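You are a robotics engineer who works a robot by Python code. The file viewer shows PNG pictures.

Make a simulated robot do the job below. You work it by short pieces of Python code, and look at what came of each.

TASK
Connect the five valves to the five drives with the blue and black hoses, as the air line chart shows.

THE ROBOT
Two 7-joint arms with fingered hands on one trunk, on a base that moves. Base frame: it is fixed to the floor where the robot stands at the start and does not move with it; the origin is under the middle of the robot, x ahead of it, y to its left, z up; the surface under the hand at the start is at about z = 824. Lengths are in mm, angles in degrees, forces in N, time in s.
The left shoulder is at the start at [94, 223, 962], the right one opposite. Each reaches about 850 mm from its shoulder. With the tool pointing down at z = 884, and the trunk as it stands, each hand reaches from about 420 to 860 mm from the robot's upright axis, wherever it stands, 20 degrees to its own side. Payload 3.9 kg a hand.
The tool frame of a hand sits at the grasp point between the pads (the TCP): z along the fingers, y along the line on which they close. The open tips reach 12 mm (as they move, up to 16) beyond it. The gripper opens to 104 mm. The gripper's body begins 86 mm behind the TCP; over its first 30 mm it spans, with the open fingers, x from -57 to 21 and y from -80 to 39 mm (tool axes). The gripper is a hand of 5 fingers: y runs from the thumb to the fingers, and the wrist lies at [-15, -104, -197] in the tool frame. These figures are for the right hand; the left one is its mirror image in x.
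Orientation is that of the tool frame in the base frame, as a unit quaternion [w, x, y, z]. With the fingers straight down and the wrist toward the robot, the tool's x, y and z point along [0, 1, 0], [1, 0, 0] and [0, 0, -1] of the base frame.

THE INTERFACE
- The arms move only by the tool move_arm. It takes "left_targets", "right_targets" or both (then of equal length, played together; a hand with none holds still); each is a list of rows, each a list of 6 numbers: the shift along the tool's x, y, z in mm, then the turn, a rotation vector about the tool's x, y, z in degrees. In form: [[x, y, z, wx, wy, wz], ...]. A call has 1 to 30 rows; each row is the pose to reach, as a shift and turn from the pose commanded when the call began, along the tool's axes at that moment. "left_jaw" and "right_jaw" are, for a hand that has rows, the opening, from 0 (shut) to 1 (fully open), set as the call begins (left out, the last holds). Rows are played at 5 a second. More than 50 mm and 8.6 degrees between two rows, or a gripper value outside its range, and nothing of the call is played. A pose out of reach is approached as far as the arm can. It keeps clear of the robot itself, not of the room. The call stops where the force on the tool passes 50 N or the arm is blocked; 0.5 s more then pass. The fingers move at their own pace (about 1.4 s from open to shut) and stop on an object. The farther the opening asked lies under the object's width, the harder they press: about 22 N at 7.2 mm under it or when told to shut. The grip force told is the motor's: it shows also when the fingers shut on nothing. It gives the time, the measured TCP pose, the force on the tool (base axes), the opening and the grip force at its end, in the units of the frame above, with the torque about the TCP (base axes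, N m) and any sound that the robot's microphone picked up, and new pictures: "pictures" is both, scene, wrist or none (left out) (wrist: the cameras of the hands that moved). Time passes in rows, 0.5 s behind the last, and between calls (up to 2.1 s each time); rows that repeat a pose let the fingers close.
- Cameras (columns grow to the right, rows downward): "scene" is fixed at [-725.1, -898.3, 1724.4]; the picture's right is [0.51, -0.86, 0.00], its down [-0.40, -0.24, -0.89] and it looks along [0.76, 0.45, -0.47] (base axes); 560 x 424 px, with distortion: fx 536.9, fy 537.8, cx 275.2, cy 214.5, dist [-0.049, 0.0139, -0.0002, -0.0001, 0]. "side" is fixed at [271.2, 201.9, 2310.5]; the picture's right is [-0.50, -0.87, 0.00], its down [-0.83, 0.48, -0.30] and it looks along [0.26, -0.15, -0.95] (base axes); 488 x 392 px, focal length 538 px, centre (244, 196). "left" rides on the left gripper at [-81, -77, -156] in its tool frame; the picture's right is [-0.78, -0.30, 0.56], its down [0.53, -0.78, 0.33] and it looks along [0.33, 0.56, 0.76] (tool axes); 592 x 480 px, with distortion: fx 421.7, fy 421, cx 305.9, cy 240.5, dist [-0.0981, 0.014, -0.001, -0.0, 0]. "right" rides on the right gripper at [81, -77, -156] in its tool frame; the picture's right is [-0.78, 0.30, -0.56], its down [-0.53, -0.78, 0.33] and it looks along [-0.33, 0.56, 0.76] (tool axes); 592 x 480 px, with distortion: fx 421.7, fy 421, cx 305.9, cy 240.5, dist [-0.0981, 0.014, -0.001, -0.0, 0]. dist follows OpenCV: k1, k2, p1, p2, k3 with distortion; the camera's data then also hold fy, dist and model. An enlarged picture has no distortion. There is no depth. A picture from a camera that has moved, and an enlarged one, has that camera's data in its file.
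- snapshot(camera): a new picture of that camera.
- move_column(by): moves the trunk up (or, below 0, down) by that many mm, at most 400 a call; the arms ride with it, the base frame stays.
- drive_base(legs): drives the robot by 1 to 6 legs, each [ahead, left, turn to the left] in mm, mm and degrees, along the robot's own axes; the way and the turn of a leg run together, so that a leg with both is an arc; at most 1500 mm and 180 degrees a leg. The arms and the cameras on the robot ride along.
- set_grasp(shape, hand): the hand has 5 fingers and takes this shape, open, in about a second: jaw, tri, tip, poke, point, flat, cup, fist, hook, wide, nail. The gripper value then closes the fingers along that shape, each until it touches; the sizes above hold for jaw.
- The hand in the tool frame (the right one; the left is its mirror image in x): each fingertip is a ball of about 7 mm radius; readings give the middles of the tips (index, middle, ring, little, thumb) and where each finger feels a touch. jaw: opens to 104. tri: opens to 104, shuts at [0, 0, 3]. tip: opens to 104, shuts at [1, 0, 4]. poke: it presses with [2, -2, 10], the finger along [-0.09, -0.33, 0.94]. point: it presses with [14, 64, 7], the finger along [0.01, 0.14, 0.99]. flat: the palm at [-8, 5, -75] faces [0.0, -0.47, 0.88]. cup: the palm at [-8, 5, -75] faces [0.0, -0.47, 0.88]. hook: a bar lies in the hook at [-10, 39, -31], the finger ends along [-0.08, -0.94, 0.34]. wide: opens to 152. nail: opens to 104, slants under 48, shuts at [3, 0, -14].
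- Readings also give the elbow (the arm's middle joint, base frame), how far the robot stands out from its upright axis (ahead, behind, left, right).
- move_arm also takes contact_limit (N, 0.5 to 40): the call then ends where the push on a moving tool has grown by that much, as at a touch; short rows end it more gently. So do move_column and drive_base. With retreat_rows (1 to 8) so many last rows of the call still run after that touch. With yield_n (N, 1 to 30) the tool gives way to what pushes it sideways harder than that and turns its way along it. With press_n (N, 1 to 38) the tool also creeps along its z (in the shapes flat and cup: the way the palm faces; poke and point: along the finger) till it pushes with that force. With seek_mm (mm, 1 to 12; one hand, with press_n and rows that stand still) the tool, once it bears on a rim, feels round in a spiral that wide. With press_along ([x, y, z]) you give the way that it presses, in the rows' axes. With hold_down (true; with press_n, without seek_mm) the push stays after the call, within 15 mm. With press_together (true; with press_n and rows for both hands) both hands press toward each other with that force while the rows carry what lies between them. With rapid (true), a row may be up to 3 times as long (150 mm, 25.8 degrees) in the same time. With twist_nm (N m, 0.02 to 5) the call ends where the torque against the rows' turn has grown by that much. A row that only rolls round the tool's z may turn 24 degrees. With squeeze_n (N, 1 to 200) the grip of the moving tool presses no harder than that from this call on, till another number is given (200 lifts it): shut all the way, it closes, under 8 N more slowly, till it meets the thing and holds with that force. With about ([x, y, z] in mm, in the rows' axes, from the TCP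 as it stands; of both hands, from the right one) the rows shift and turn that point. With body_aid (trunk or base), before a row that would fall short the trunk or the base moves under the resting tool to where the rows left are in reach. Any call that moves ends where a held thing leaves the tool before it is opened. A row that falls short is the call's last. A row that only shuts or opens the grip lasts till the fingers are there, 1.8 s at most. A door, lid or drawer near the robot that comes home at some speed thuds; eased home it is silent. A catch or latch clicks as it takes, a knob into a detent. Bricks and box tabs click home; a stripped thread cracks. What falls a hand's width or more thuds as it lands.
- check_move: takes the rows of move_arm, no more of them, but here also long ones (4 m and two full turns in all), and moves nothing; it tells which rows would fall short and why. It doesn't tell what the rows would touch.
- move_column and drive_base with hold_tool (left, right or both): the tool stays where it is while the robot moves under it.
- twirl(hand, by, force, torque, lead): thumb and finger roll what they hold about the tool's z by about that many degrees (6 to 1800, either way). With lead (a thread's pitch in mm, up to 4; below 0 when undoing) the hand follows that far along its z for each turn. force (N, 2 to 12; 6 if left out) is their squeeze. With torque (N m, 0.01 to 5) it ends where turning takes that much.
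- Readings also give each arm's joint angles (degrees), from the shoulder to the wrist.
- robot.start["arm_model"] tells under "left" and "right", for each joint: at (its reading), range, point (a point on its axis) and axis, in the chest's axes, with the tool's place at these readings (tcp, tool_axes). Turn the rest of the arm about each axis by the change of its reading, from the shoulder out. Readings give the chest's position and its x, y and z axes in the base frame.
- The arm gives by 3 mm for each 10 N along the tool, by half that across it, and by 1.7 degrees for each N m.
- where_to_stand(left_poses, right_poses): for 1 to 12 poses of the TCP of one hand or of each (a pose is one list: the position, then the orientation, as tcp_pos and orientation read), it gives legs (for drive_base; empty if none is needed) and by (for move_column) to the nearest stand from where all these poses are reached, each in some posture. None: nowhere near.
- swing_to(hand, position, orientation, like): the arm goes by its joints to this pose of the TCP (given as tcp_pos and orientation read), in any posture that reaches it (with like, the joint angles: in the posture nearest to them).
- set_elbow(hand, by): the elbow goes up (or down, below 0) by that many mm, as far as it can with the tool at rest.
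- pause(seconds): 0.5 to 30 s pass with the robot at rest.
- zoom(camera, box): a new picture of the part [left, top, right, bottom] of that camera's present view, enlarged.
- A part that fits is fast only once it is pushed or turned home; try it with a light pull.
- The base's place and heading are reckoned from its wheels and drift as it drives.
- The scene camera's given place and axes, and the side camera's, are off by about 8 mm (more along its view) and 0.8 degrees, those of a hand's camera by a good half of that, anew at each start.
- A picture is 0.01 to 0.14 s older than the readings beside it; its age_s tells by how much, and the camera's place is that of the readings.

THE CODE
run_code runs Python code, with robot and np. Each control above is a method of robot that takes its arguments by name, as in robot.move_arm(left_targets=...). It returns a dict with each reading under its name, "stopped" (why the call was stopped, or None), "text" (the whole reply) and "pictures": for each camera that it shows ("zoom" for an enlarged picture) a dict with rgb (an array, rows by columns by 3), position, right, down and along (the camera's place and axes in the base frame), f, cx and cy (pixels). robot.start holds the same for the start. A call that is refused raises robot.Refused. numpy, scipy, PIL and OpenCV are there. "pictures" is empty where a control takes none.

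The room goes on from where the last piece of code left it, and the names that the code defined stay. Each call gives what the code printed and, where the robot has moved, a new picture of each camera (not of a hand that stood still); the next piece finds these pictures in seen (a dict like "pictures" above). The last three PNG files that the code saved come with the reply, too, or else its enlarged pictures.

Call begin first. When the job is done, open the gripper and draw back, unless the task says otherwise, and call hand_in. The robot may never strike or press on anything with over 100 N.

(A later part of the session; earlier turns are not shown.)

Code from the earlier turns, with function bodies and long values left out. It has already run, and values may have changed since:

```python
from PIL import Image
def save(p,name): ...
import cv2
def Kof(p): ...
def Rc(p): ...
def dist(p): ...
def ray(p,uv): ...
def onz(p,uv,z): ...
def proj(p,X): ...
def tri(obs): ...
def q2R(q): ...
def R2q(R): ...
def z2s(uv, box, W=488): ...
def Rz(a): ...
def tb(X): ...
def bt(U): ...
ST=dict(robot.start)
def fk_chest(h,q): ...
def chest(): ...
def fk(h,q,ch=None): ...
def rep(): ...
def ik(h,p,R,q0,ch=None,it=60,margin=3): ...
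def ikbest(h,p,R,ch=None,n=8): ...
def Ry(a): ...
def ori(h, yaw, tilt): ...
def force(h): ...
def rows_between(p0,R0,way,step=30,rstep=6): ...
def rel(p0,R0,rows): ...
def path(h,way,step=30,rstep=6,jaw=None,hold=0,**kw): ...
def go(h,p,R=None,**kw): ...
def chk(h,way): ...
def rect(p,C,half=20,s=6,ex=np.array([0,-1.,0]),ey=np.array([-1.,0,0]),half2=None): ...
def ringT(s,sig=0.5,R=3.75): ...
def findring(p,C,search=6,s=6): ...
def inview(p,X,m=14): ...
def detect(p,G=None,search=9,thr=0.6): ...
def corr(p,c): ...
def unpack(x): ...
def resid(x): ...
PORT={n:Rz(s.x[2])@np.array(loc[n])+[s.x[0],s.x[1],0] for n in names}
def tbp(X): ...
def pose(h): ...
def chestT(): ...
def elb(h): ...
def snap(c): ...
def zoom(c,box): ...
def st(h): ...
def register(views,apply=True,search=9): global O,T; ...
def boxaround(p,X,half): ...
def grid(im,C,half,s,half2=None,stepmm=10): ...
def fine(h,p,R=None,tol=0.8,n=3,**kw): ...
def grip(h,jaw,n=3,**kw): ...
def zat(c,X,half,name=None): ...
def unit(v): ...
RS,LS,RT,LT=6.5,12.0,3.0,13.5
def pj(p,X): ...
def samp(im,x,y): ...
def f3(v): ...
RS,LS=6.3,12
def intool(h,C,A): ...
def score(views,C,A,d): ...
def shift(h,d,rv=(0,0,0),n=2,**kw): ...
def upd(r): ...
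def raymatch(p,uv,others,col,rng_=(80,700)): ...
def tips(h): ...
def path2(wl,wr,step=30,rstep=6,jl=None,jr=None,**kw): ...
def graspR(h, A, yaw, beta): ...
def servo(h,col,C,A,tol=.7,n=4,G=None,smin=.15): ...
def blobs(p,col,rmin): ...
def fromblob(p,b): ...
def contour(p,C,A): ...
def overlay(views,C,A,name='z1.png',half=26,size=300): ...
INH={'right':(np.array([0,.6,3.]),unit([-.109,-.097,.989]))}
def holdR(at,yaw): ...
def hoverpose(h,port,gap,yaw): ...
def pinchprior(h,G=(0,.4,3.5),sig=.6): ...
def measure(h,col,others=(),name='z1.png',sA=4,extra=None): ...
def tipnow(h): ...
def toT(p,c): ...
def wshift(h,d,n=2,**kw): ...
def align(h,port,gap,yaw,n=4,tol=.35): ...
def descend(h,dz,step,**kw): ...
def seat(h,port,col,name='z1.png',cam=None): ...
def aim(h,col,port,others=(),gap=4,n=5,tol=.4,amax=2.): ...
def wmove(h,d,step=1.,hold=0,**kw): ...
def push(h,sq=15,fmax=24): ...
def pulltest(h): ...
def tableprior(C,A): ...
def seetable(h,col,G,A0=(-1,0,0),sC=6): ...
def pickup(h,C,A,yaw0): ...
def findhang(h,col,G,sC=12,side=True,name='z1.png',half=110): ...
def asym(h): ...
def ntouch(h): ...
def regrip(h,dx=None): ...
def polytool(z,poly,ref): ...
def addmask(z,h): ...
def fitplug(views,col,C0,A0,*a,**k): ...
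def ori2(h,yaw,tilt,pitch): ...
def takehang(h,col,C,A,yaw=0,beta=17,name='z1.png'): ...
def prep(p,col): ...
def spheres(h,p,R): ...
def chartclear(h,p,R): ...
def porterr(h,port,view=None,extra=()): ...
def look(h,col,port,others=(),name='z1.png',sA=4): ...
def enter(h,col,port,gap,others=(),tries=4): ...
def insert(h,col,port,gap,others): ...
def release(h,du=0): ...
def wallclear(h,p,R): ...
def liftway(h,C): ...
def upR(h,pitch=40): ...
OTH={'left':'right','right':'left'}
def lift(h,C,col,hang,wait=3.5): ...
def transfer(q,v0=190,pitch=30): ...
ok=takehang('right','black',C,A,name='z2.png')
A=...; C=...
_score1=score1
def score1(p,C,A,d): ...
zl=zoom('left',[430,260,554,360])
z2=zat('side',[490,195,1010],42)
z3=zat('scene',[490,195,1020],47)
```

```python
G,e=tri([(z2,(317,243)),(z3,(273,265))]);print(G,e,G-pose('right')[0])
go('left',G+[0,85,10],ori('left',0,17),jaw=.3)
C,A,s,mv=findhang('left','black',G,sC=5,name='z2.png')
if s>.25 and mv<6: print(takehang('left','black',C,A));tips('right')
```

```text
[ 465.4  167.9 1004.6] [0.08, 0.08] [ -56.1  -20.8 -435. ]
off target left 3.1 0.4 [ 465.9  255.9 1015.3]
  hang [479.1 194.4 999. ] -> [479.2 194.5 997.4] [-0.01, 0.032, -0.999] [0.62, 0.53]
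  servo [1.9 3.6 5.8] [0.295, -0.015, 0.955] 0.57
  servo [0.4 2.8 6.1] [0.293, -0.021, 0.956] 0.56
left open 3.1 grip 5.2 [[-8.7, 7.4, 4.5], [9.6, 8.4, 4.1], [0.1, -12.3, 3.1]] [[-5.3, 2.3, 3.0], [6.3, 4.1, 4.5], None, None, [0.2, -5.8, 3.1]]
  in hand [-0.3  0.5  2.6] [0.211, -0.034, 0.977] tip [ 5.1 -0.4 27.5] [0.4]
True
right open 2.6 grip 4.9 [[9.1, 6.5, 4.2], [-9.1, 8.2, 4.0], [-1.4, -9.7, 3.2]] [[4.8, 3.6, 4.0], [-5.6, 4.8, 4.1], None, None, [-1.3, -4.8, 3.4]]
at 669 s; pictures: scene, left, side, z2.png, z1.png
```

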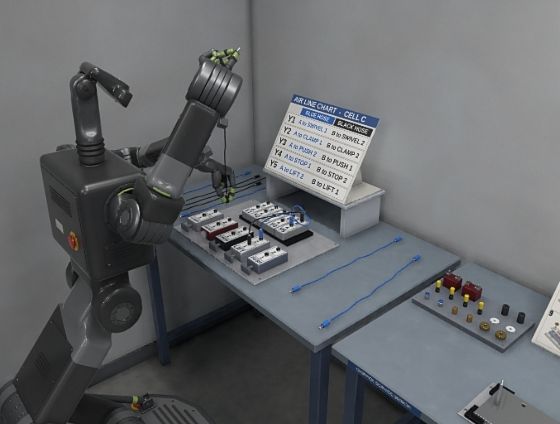

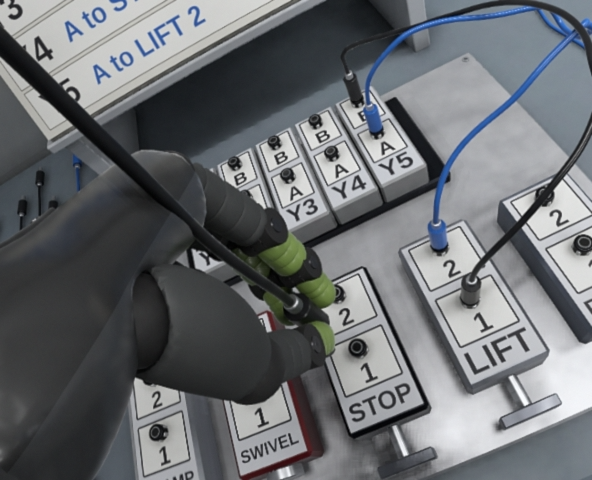

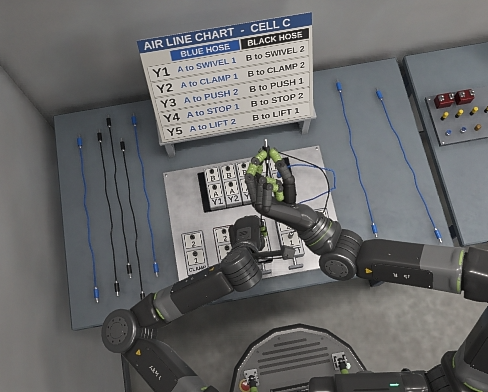

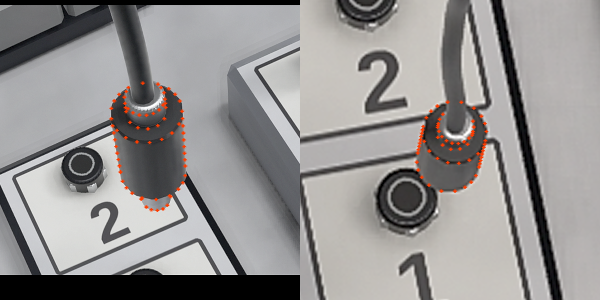

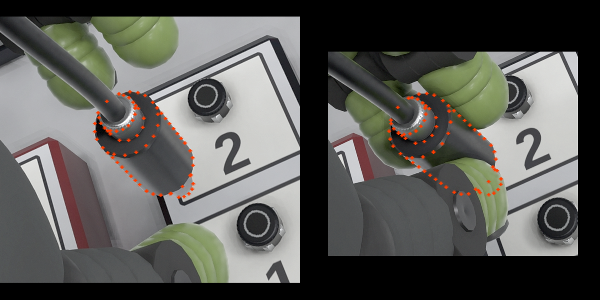

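```python
def bringdown(q,h,port,yaw,obs,Robs,gap=70):
    # q (high) comes down to the observer pose, h hovers over port
    s=1 if q=='right' else -1;pq,_=pose(q);ph,Rh=pose(h)
    p,R=hoverpose(h,port,gap,yaw);assert chartclear(h,p-[0,0,gap+14],R)>12
    W={q:[(pq+[0,-s*70,-90],ori2(q,0,-20,90)),(np.array([540,(pq[1]-s*130+obs[1])/2,1210.]),ori2(q,0,10,50)),(np.array(obs,float)+[-10,0,50],Robs),(np.array(obs,float),Robs)],
       h:[(ph+[20,s*40,40],Rh),((ph+p)/2+[0,s*50,60],R),(p+[-10,s*15,40],R),(p,R)]}
    assert min(wallclear('left',*w) for w in W['left'])>40
    path2(W['left'],W['right'],step=18,rstep=6);tips(h);tips(q)
def approach(h,col,port,yaw,others):
    look(h,col,port,others,sA=6,name=None)
    p,R=hoverpose(h,port,14,yaw);print('  chart',round(chartclear(h,p-[0,0,28],R)));go(h,p,R,step=10,rstep=3,contact_limit=5)
    return aim(h,col,port,others)
bringdown('right','left','Y4B',-5,[600,30,1040],ori('right',0,50))
ok,gap=approach('left','black','Y4B',-5,['right']);print(ok,gap)
```

```text
left open 1.6 grip 5.2 [[-8.7, 7.4, 4.5], [9.6, 8.4, 4.1], [0.9, -11.2, 3.0]] [[-4.9, 2.7, 3.6], [6.1, 4.0, 5.3], None, None, [-0.2, -5.2, 3.9]]
right open 1.4 grip 4.9 [[10.0, 7.1, 4.2], [-9.1, 8.2, 4.0], [-1.6, -9.9, 3.6]] [[5.8, 3.9, 4.1], [-4.5, 4.7, 5.1], None, None, [0.2, -4.1, 2.6]]
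  look Y4B ct [0.4 1.4 4. ] at [0.201, -0.045, 0.979] | d [0.17, 1.7, -69.61] ang 0.5 sc [0.32, 0.24] rings [6, 7]
  chart 30
  look Y4B ct [0.1 1.2 3.7] at [0.21, -0.027, 0.977] | d [1.94, -0.85, -15.12] ang 1.0 sc [0.33, 0.15] rings [3, 9]
  look Y4B ct [0.3 1.1 4.4] at [0.183, -0.084, 0.98] | d [2.84, 1.82, -4.34] ang 2.8 sc [0.35, 0.21] rings [3, 5]
  look Y4B ct [0.3 1.1 4.2] at [0.205, -0.037, 0.978] | d [-0.55, -0.65, -4.39] ang 2.7 sc [0.32, 0.34] rings [3, 6]
  look Y4B ct [0.3 1.1 4.2] at [0.194, -0.068, 0.979] | d [1.04, -1.29, -3.42] ang 1.3 sc [0.35, 0.22] rings [3, 6]
  look Y4B ct [0.4 0.8 4.6] at [0.186, -0.12, 0.975] | d [1.52, 0.43, -2.97] ang 3.5 sc [0.34, 0.24] rings [3, 6]
False 2.966476376663536
at 685 s; pictures: scene, right, left, side, z1.png
```

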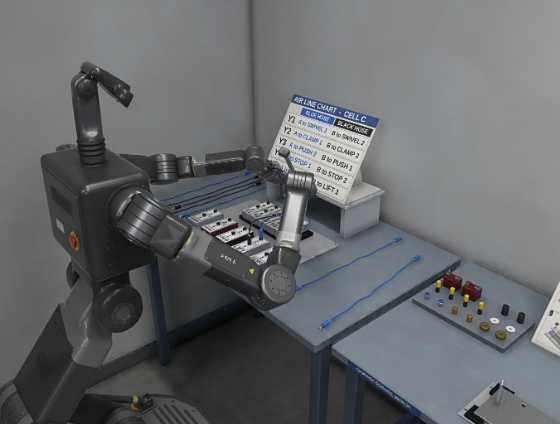

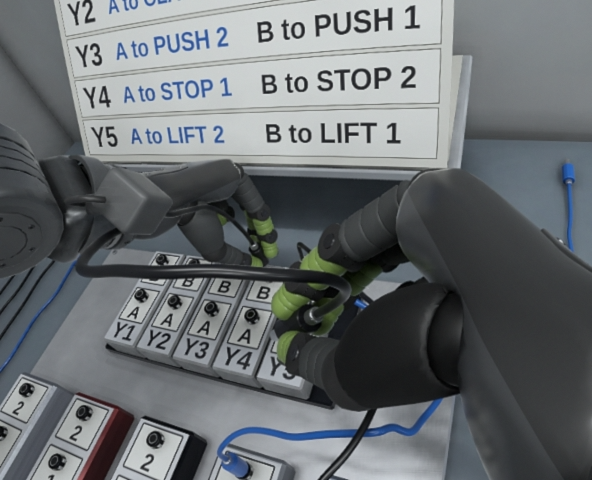

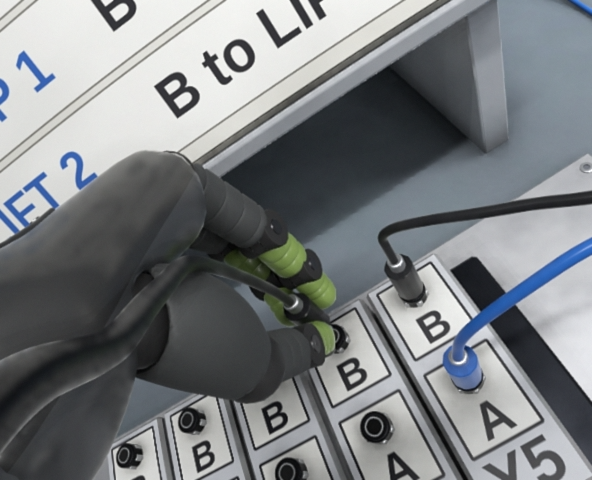

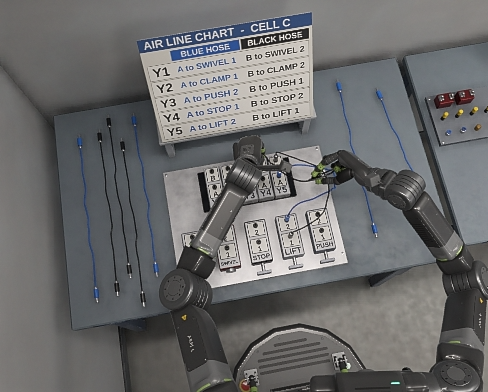

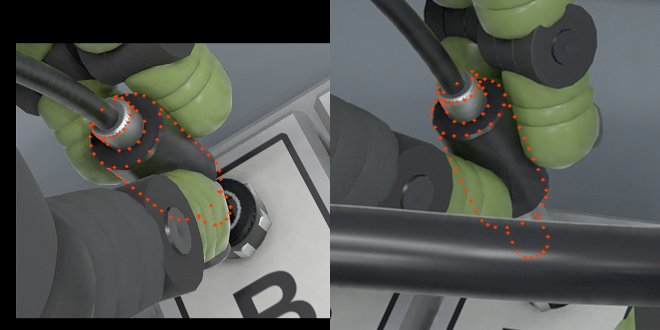

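```python
wmove('left',[0,0,6],3)
go('right',[600,-5,1060],ori('right',5,42),step=10)
INH['left']=(np.array([.3,1.2,4.]),unit([.203,-.04,.978]))
d,a,s=look('left','black','Y4B',['right'])
```

```text
look Y4B ct [0.2 1.2 3.9] at [0.207, -0.021, 0.978] | d [-1.14, 0.57, -10.98] ang 2.3 sc [0.31, 0.13] rings [3, 8]
at 687 s; pictures: scene, right, left, side, z1.png
```

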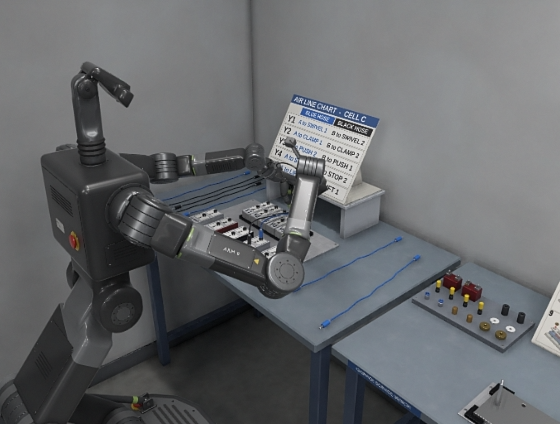

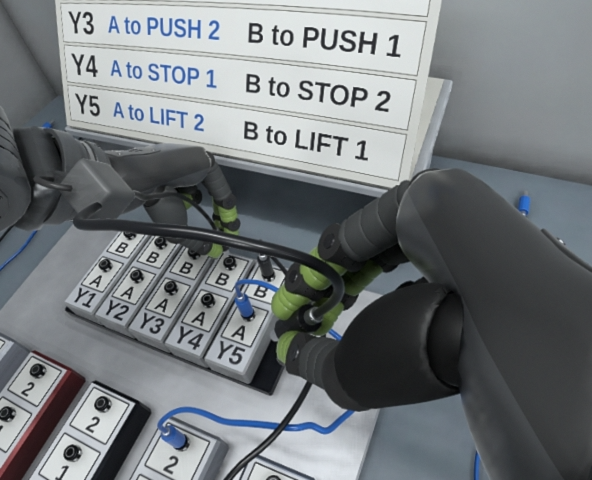

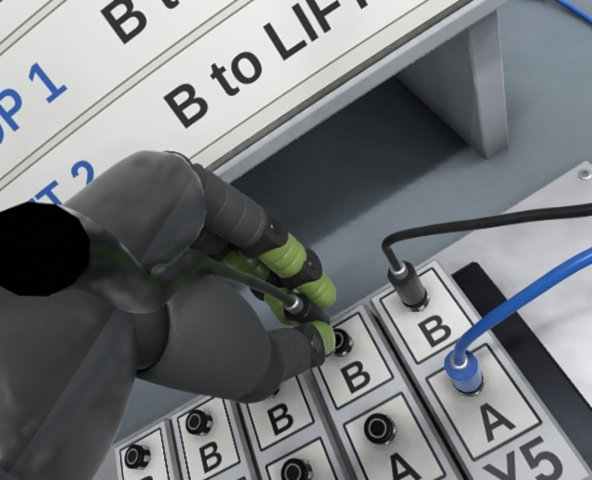

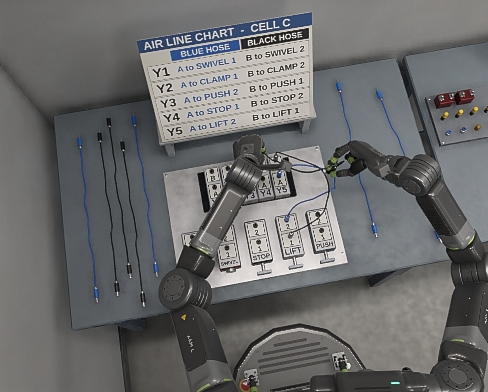

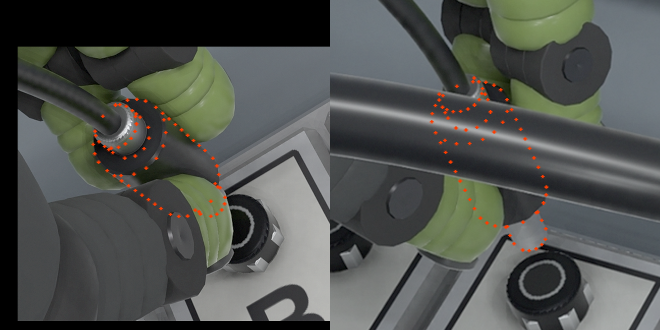

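```python
go('right',[610,-70,1060],ori('right',0,50),step=10,contact_limit=4)
d,a,s=look('left','black','Y4B',['right'])
```

```text
look Y4B ct [0.3 1.1 4.5] at [0.184, -0.081, 0.98] | d [0.53, 1.2, -9.86] ang 1.4 sc [0.32, 0.18] rings [3, 2]
at 691 s; pictures: scene, right, side, z1.png
```

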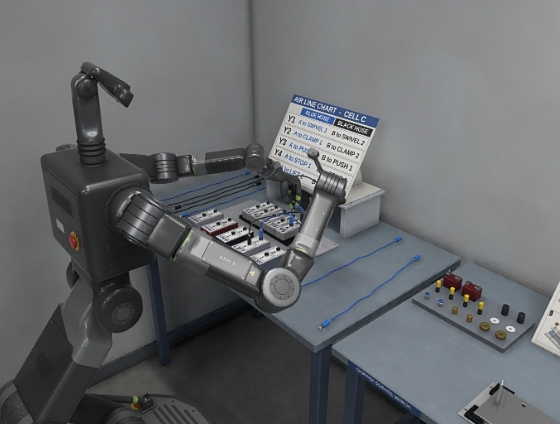

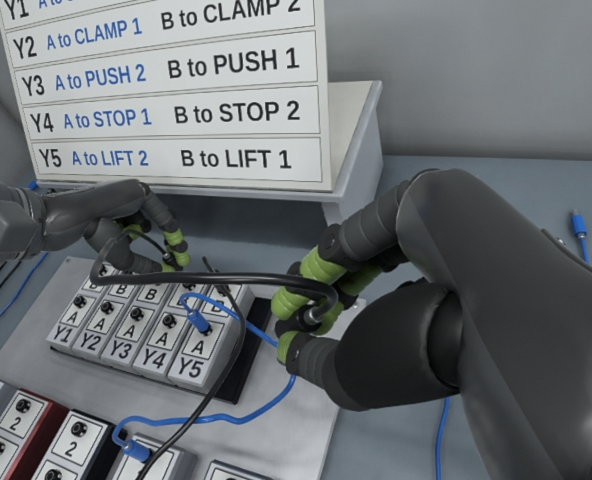

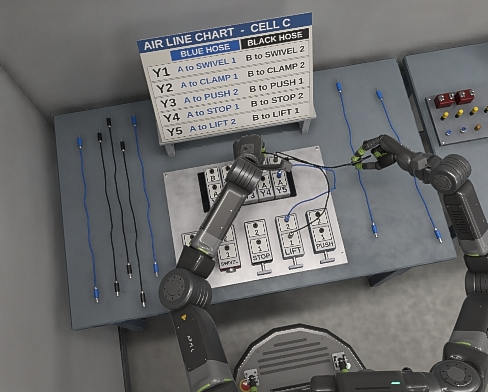

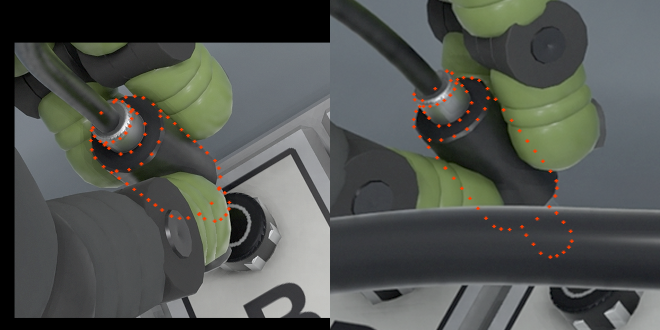

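```python
go('right',[620,-40,1070],ori('right',5,68),step=10,contact_limit=4)
d,a,s=look('left','black','Y4B',['right'])
```

```text
look Y4B ct [0.2 0.8 4.8] at [0.155, -0.122, 0.98] | d [1.87, 1.82, -9.91] ang 4.3 sc [0.31, 0.15] rings [3, 0]
at 692 s; pictures: scene, right, side, z1.png
```

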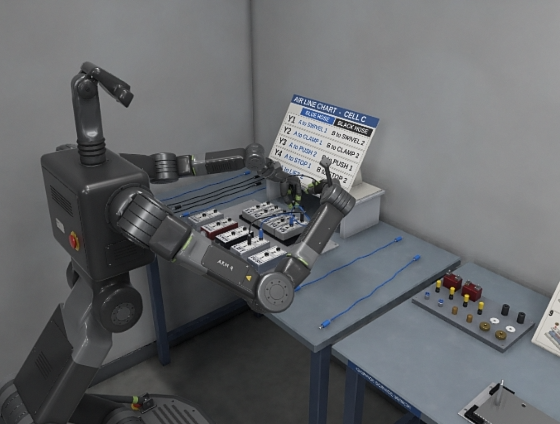

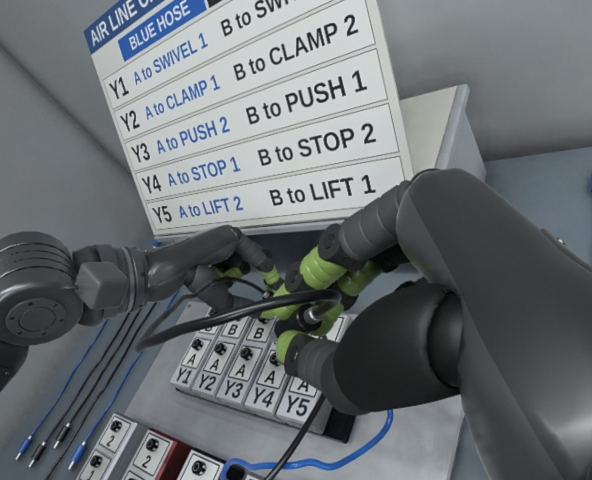

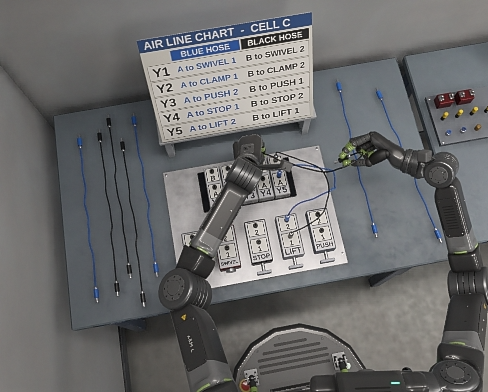

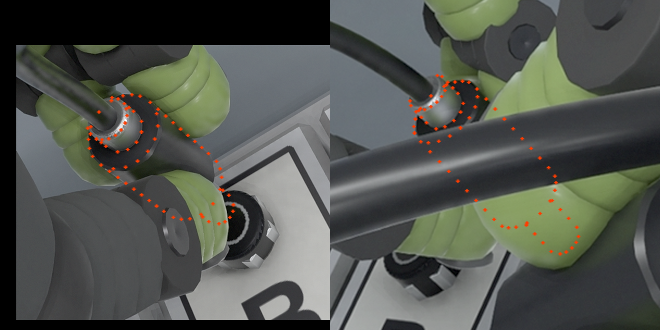

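```python
INH['left']=(np.array([.3,1.2,4.]),unit([.203,-.04,.978]))
Rr=ori('right',22,45);print(chartclear('right',np.array([675,-25,1020.]),Rr))
go('right',[675,-25,1020],Rr,step=10,contact_limit=4);st('right')
d,a,s=look('left','black','Y4B',['right'])
```

```text
84.01648752699028
right [ 675.6  -25.6 1021.4] F [ 0.2  0.2 -1.3] open 1.2 grip 5.3 q [66.3, 23.8, -28.6, 54.2, 83.9, -77.3, 4.3] elb [ 343.5 -225.4 1064.2]
  look Y4B ct [0.4 1.4 4. ] at [0.215, -0.024, 0.976] | d [-1.6, 0.01, -10.52] ang 2.3 sc [0.13, 0.31] rings [3, 7]
at 696 s; pictures: scene, right, side, z1.png
```

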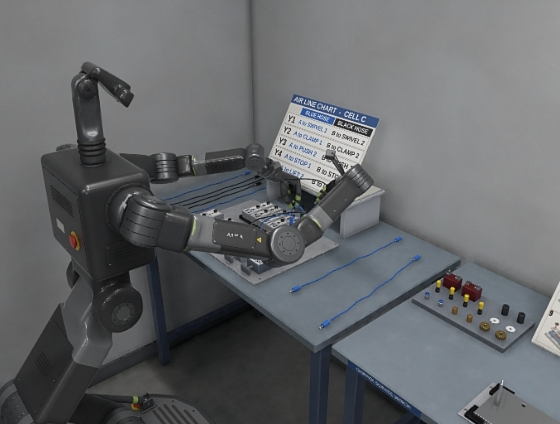

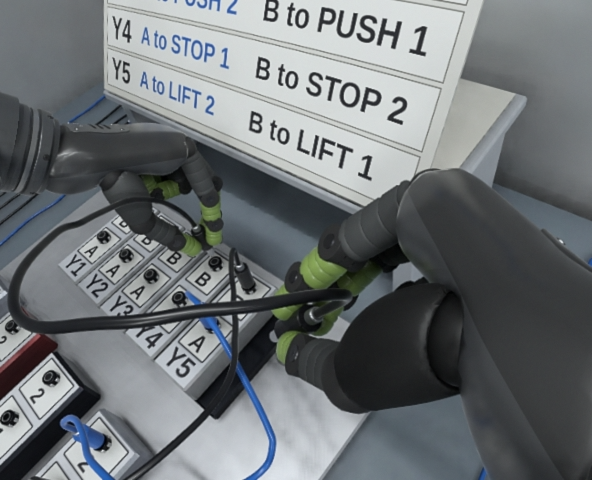

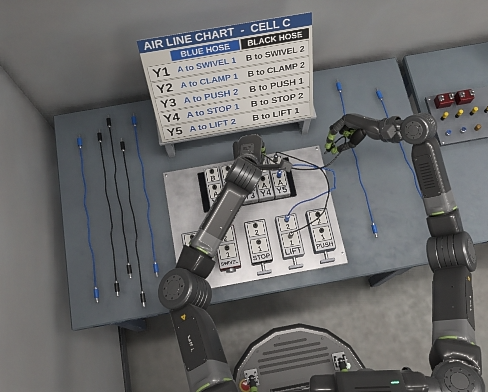

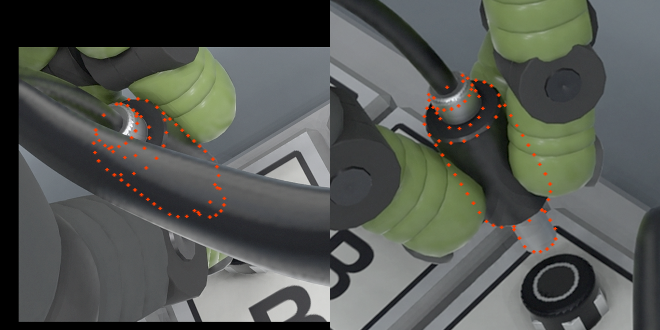

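```python
KEEP={'left':None,'right':None}
def look(h,col,port,others=(),name='z1.png',sA=4):
    p,R=pose(h);ct,at=KEEP[h] or INH[h];vs=[];ks=[]
    for c in (h,)+tuple(others):
        full=snap(c);Cr=p+R@ct;A=R@at
        z=zoom(c,boxaround(full,Cr+12*A,62 if c==h else 50))
        e,k=porterr(c,port,full,[z]) if c in('left','right') else (np.zeros(3),-1)
        if c==h: eh=e;C=Cr-eh
        z['position']=z['position']-e;vs.append(z);ks.append(k)
    g=p-eh+R@np.array([0,1.,3.5]);C0,A0=C.copy(),A.copy()
    def pr(C,A):
        e=C-g;e=e-(e*A).sum(1,keepdims=True)*A;v=.01*(e*e).sum(1)/.8**2
        if KEEP[h]: v=v+.015*(((C-C0)**2).sum(1)/.4**2+((A-A0)**2).sum(1)/.017**2)
        return v
    c,a,s=fitplug(vs,col,C,A,2 if not KEEP[h] else .8,sA if not KEEP[h] else 2,prior=pr,soff=.35 if min(ks)>=2 else .8)
    ct,at=R.T@(c-p+eh),R.T@a;tip=c+a*(LS+LT);d=PORT[port]-tip
    print('  look',port,'ct',ct,'at',f3(at),'| d',np.round(d,2).tolist(),'ang',round(np.degrees(np.arccos(-a[2])),1),'sc',[v['sc'] for v in vs],'rings',ks)
    if s>.15: INH[h]=(ct,at)
    if name: overlay(vs,c,a,name,28,330)
    return d,a,s
KEEP['left']=(np.array([.3,1.25,4.]),unit([.208,-.027,.978]))
ok,gap=aim('left','black','Y4B',['right']);print(ok,gap)
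if ok:
    ok=insert('left','black','Y4B',gap,['right']);print(ok)
KEEP['left']=None
```

```text
look Y4B ct [0.4 1.4 3.9] at [0.213, -0.027, 0.977] | d [-1.49, 0.05, -10.61] ang 2.1 sc [0.15, 0.31] rings [3, 7]
  look Y4B ct [0.2 1.3 3.9] at [0.201, -0.035, 0.979] | d [0.89, 0.28, -4.12] ang 0.7 sc [0.14, 0.29] rings [3, 5]
  look Y4B ct [0.3 1.5 3.9] at [0.211, -0.024, 0.977] | d [-1.02, -0.64, -3.33] ang 0.5 sc [0.14, 0.29] rings [3, 4]
  look Y4B ct [0.3 1.4 4. ] at [0.21, -0.031, 0.977] | d [0.22, -0.34, -4.15] ang 0.1 sc [0.15, 0.27] rings [3, 4]
  look Y4B ct [0.3 1.3 4.1] at [0.211, -0.028, 0.977] | d [0.52, -0.04, -4.1] ang 0.3 sc [0.13, 0.29] rings [3, 4]
False 4.095805572998188
at 698 s; pictures: scene, left, side, z1.png
```

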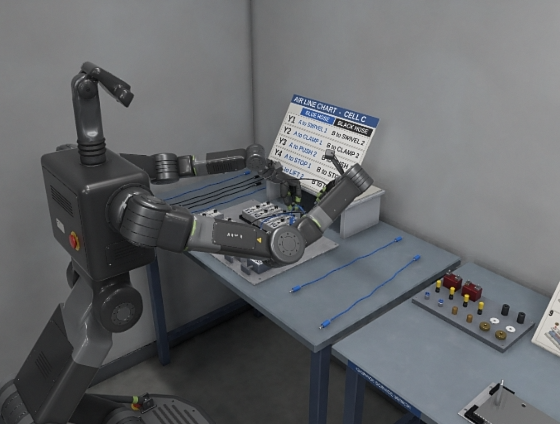

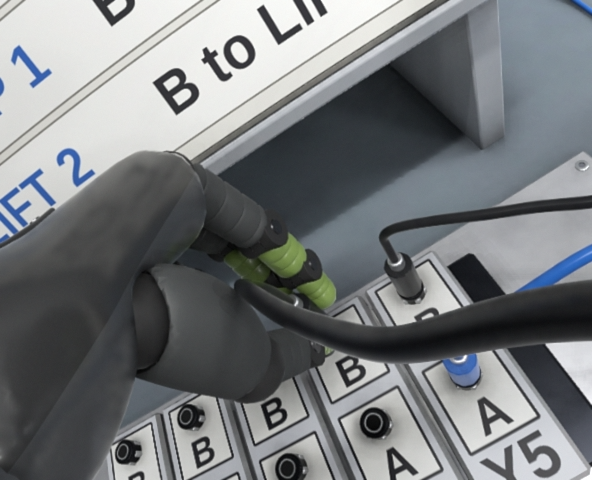

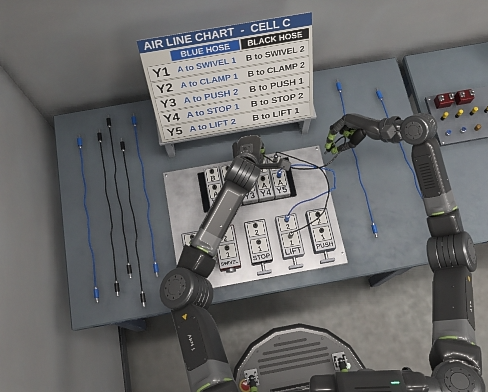

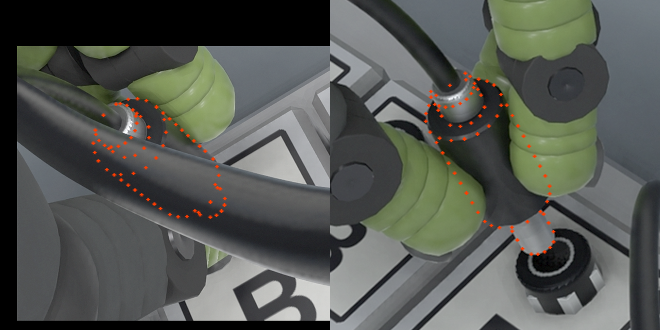

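```python
aim.__defaults__=((),4,5,.55,2.)
KEEP['left']=(np.array([.3,1.35,4.]),unit([.21,-.028,.978]))
ok=insert('left','black','Y4B',4.1,['right']);print(ok)
KEEP['left']=None
if ok:
    release('left');st('left');tips('right')
```

```text
enter: went 6.0 F [1.5 1.6 1.7] 
  look Y4B ct [0.4 1.4 3.8] at [0.209, -0.029, 0.977] | d [-0.06, -0.37, 4.8] ang 0.2 sc [0.15, 0.19] rings [2, 5]
   push 8 went 2.2 F [-0.2  2.5  8.8] grip 15.2 1.7 [] 
   push 12 went 4.3 F [-2.9  4.  14.1] grip 14.3 1.8 [] 
   push 15 went 5.2 F [-2.1  3.1 16.3] grip 15.2 1.9 [] 
   push 18 went 6.4 F [-3.4  3.3 18.2] grip 14.6 2.3 [] 
   push 21 went 10.1 F [-3.4  1.5 18. ] grip 15.5 2.5 [] 
   push 23 went 12.5 F [-2.   2.  17.5] grip 15.1 2.7 ['heard: snap'] 
   pull -4.6 rose 0.2 []
True
left [711.4 209.3 948.3] F [-0.1 -0.6  0.3] open 19.9 grip 0.1 q [71.5, 20.8, -59.1, 66.6, 50.3, -63.6, 37.5] elb [ 357.3  442.3 1079.2]
right open 1.2 grip 5.0 [[9.1, 7.1, 3.7], [-9.1, 8.2, 4.0], [-1.6, -9.9, 3.6]] [[6.3, 3.3, 3.7], [-5.0, 5.0, 6.0], None, None, [-0.2, -4.8, 2.7]]
at 717 s; pictures: scene, left, side, z1.png
```

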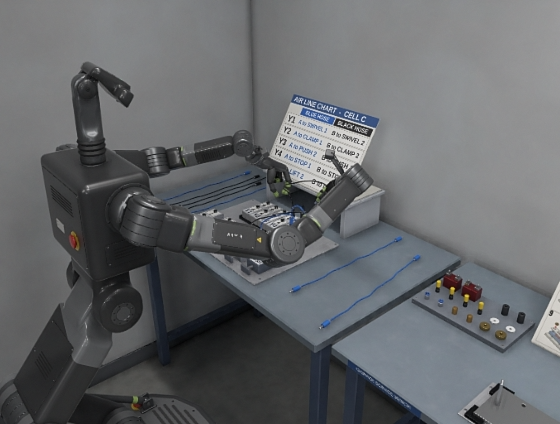

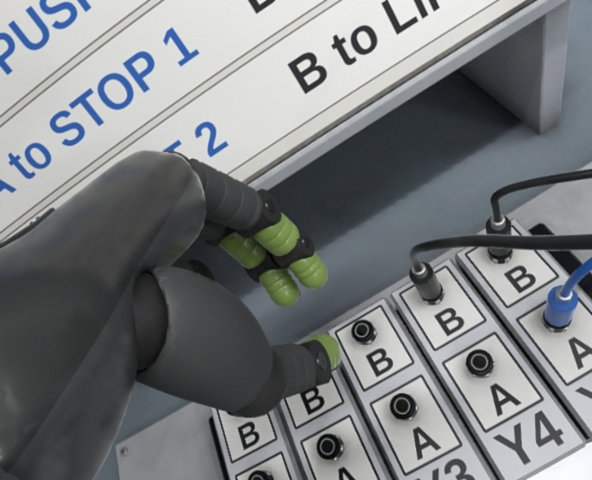

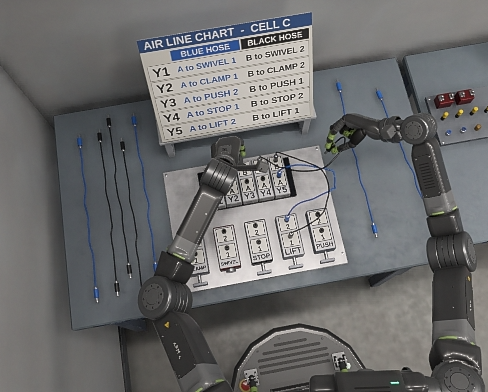

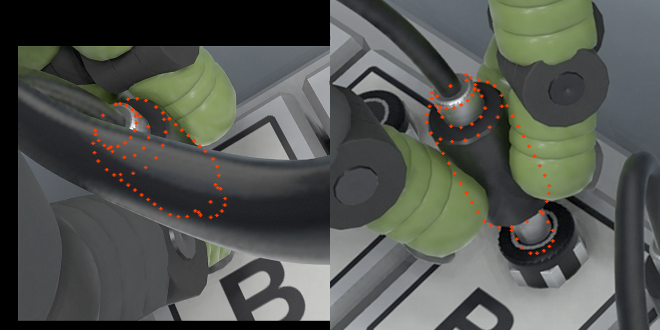

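```python
def second(h,col,port,yaw,obs,Robs,via=None):
    q=OTH[h];s=1 if h=='right' else -1;p,R=hoverpose(h,port,70,yaw);ph,Rh=pose(h);pq,Rq=pose(q);obs=np.array(obs,float)
    assert chartclear(h,p-[0,0,84],R)>12
    v1=np.array(via,float) if via is not None else np.r_[(ph[:2]+p[:2])/2+[0,-s*20],1060]
    W={q:[(np.r_[(pq[:2]+obs[:2])/2+[0,s*20],1040],Robs),(obs,Robs),(obs,Robs)],h:[(v1,ori(h,yaw,25)),(p+[0,-s*10,45],R),(p,R)]}
    assert min(wallclear('left',*w) for w in W['left'])>40
    path2(W['left'],W['right'],step=15,rstep=4,**{'jl' if q=='left' else 'jr':.3});tips(h)
    return approach(h,col,port,yaw,[q])
ok,gap=second('right','black','STOP2',0,[560,335,1000],ori('left',0,52));print(ok,gap)
```

```text
right open 1.4 grip 5.3 [[8.3, 6.1, 4.3], [-9.1, 8.2, 4.0], [-1.6, -9.9, 3.6]] [[5.9, 4.0, 4.2], [-4.9, 4.7, 5.0], None, None, [-0.1, -5.3, 3.2]]
  look STOP2 ct [-0.4  1.1  4.9] at [-0.121, -0.018, 0.992] | d [2.88, 1.45, -70.38] ang 4.0 sc [0.32, 0.41] rings [11, 6]
  chart 189
  look STOP2 ct [-0.3  1.1  4.6] at [-0.094, -0.031, 0.995] | d [1.27, -0.43, -13.91] ang 1.7 sc [0.36, 0.28] rings [9, 7]
  look STOP2 ct [-0.3  1.1  4.5] at [-0.094, -0.03, 0.995] | d [-0.2, -0.01, -4.92] ang 0.3 sc [0.35, 0.29] rings [9, 5]
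True 4.922886227346567
at 727 s; pictures: scene, right, left, side, z1.png
```

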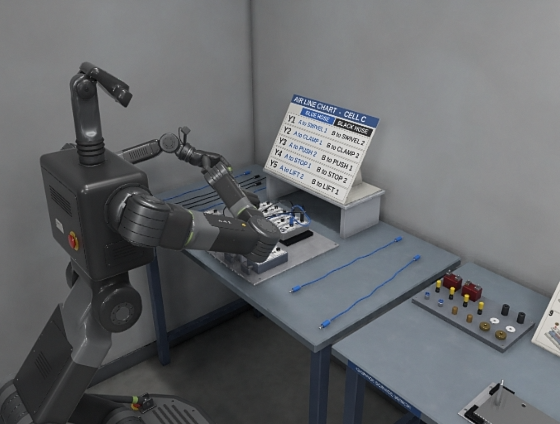

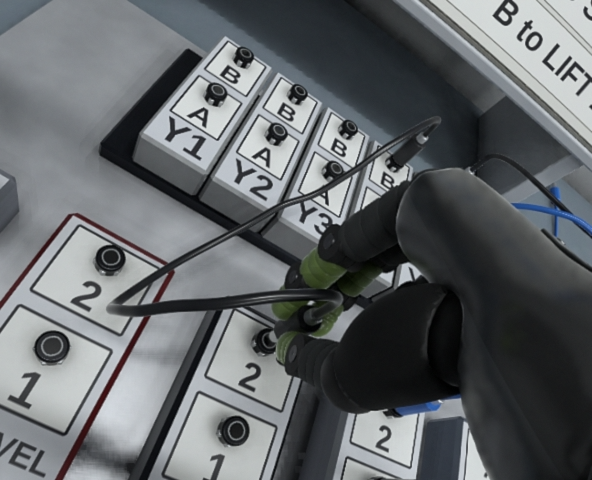

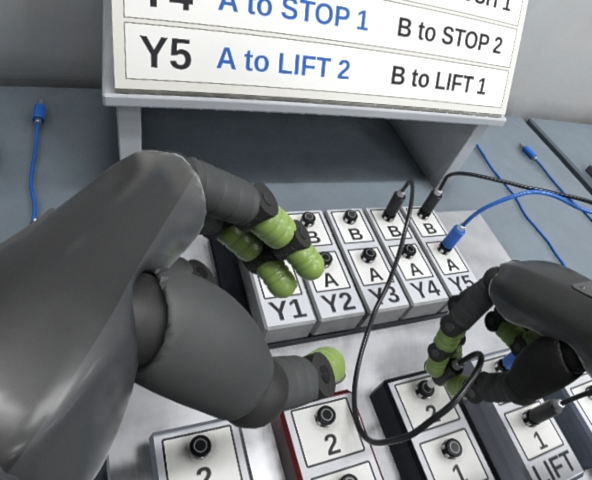

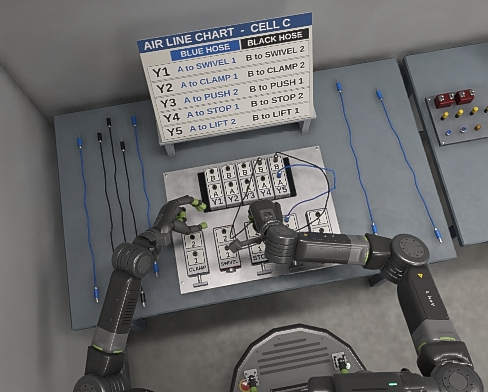

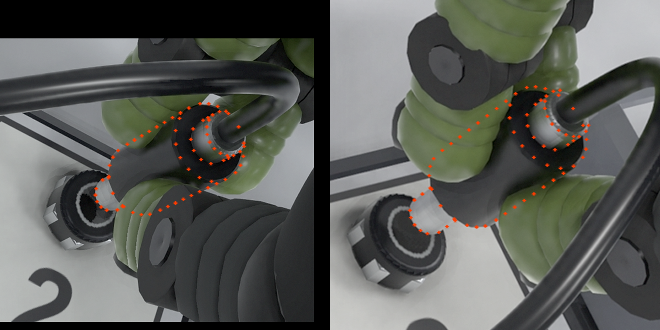

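```python
ok=insert('right','black','STOP2',gap,['left']);print(ok)
if ok:
    release('right',du=-30)
    go('right',[470,40,1040],ori('right',10,40),contact_limit=8)
    z2=zat('side',[610,190,900],60,'z2.png');z3=zat('scene',[610,190,900],60,'z3.png')
```

```text
enter: went 3.6 F [1.1 0.3 3.3] 
  look STOP2 ct [-0.3  1.   4.2] at [-0.134, -0.017, 0.991] | d [-0.3, 0.63, 4.39] ang 2.3 sc [0.3, 0.18] rings [9, 6]
   push 8 went 3.5 F [-1.5 -1.9 11. ] grip 15.0 0.0 [] 
   push 12 went 6.2 F [-1.3 -2.8 13.3] grip 15.2 0.3 [] 
   push 15 went 10.5 F [-0.7 -2.4 11.4] grip 15.3 0.3 ['heard: snap'] 
   pull -5.3 rose 0.0 []
True
off target right 5.1 0.3 [ 467.6   44.4 1038.8]
at 748 s; pictures: scene, right, side, z1.png, z2.png, z3.png
```

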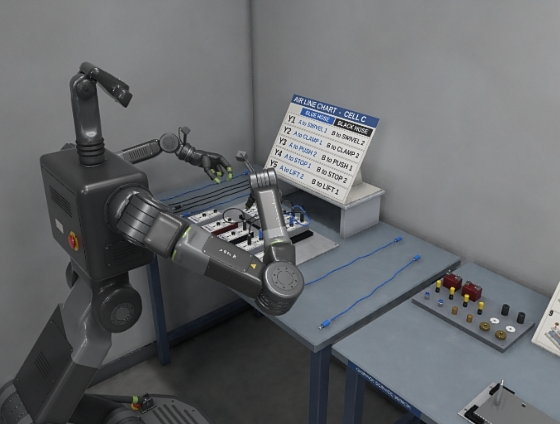

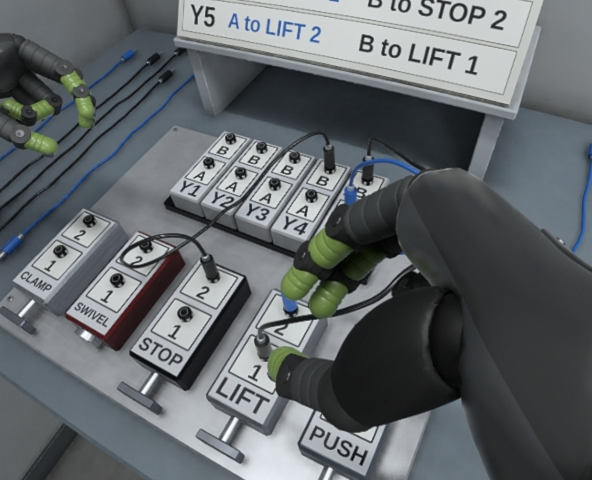

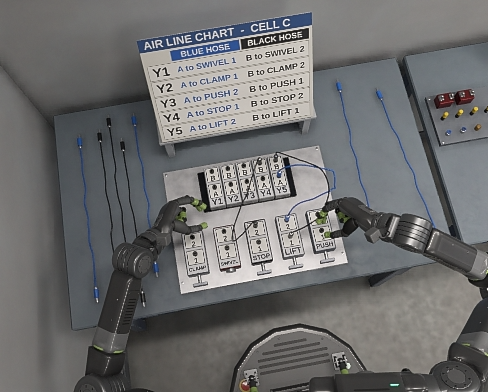

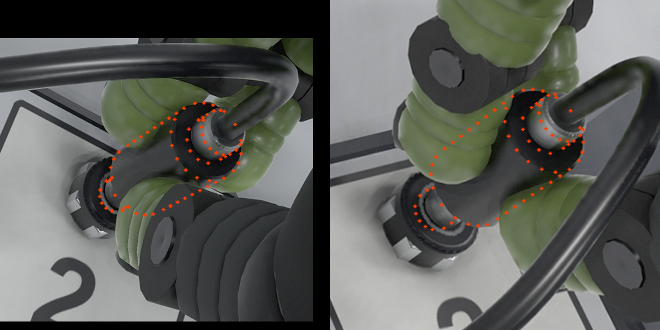

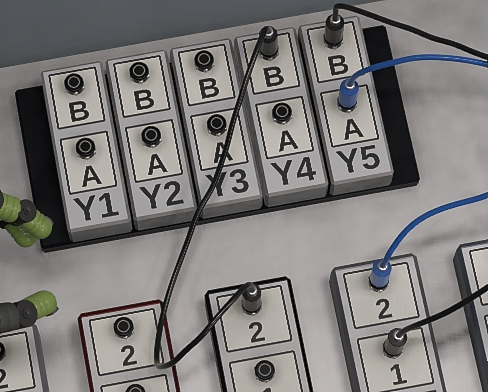

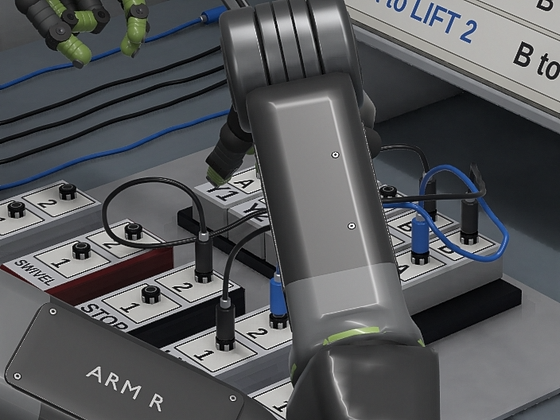

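```python
zr=zoom('right',[100,110,380,337]);zl=zoom('left',[290,170,592,415]);Image.fromarray(np.hstack([zr['rgb'],zl['rgb']])).save('z1.png')
for uv in [(250,80),(235,120),(219,166),(200,212),(185,252),(170,298),(160,340),(160,364),(180,354),(205,328),(230,300)]:
    print(uv,raymatch(z2,uv,[zr,zl],'black',(1350,1560))[:2].round(0).tolist())
```

```text
(250, 80) [[686.0, 172.0, 915.0], [665.0, 177.0, 974.0]]
(235, 120) [[679.0, 183.0, 856.0], [660.0, 187.0, 914.0]]
(219, 166) [[634.0, 203.0, 899.0], [613.0, 206.0, 966.0]]
(200, 212) [[625.0, 218.0, 831.0], [628.0, 218.0, 819.0]]
(185, 252) [[587.0, 235.0, 871.0]]
(170, 298) [[576.0, 249.0, 798.0], [572.0, 249.0, 810.0]]
(160, 340) [[517.0, 263.0, 922.0]]
(160, 364) []
(180, 354) []
(205, 328) [[533.0, 231.0, 868.0], [530.0, 232.0, 882.0]]
(230, 300) [[531.0, 214.0, 939.0], [536.0, 213.0, 918.0]]
at 748 s; pictures: z1.png
```

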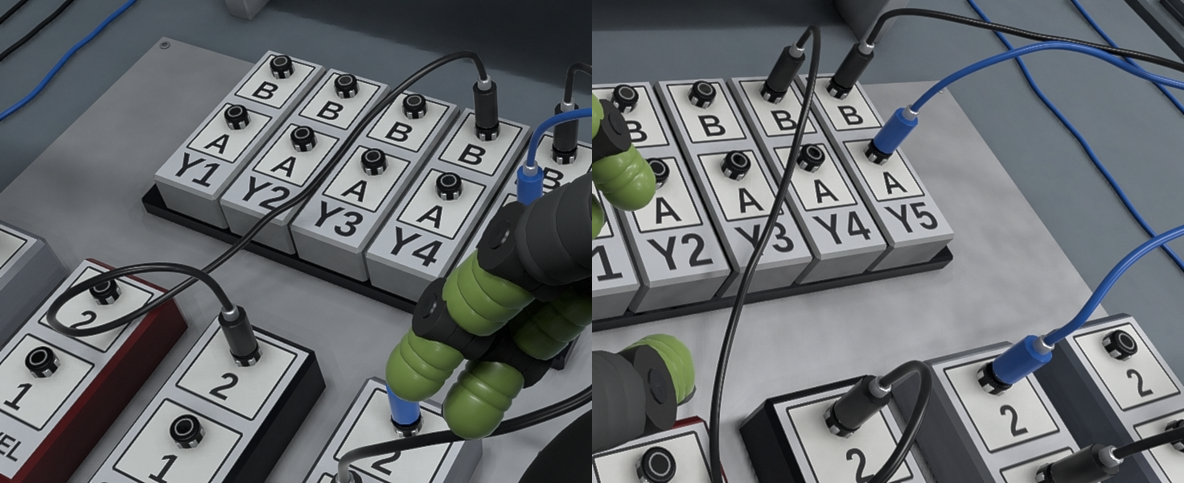

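```python
def dens(poly,step=2):
    out=[]
    for a,b in zip(poly[:-1],poly[1:]):
        n=max(1,int(np.hypot(a[0]-b[0],a[1]-b[1])/step));out+=[np.array(a)+(np.array(b)-a)*i/n for i in range(n)]
    return out
def curve3d(p,pts,q,poly):
    rs=[ray(q,uv) for uv in dens(poly)];o2=rs[0][0];D=np.array([r[1] for r in rs]);out=[]
    for uv in pts:
        o,d=ray(p,uv);n=unit(np.cross(d,D));e=np.abs(n@(o2-o));i=e.argmin()
        t=np.linalg.lstsq(np.stack([d,-D[i]],1),o2-o,rcond=None)[0];out.append(o+t[0]*d);print(uv,out[-1].round(0),round(e[i],1))
    return np.array(out)
X=curve3d(z2,[(250,80),(235,120),(219,166),(200,212),(185,252),(170,298),(160,340),(158,362)],zr,[(455,55),(420,73),(380,110),(345,150),(310,190),(270,225),(225,262),(180,290),(130,318),(85,333),(55,320),(52,308)])
Image.new('RGB',(8,8)).save('n.png')
```

```text
(250, 80) [679. 173. 933.] 0.2
(235, 120) [658. 187. 918.] 0.4
(219, 166) [634. 203. 899.] 0.4
(200, 212) [610. 220. 882.] 0.1
(185, 252) [587. 235. 871.] 0.2
(170, 298) [558. 251. 867.] 0.0
(160, 340) [529. 262. 872.] 0.2
(158, 362) [510. 267. 891.] 0.1
at 748 s; pictures: n.png
```

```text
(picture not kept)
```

```python
def cage(h,Hc,R,depth=5,jaw=.3):
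    tgt=np.array(Hc,float)-R@[0,0,-depth]
    go(h,tgt-R[:,2]*90,R,jaw=jaw,step=25);r=go(h,tgt,R,step=6,contact_limit=4)
    grip(h,0,n=8,squeeze_n=3);tips(h);return r
go('left',[500,400,1060],ori('left',0,30))
R=ori('right',55,0)
go('right',[560,150,1040],R)
cage('right',[598,228,876],R);zat('right',[598,228,876],70,'z1.png')
path('right',[(np.array([605,215,960.]),R),(np.array([610,160,1010.]),ori('right',65,0))],step=8,contact_limit=3);st('right')
zat('side',[610,190,900],60,'z2.png');
```

```text
off target left 3.4 0.2 [ 498.   397.3 1059.4]
off target right 3.5 0.4 [ 562.9  148.1 1040.6]
STOPPED stopped in row 16 (right hand): the force on the tool changed by as much as was asked; the commanded pose now lies on the row's line, as far along as the tool got
right open 0.0 grip 3.0 [[8.2, -2.5, 2.4], [-8.4, 3.1, 4.9], [0.2, -8.4, 3.7]] None
right [ 610.8  158.8 1010.4] F [-0.2 -0.4  0.1] open 0.0 grip 2.9 q [77.9, 10.9, -58.5, 68.9, 74.9, -74.6, -15.1] elb [ 376.  -151.1 1109.8]
at 767 s; pictures: scene, right, left, side, z1.png, z2.png
```

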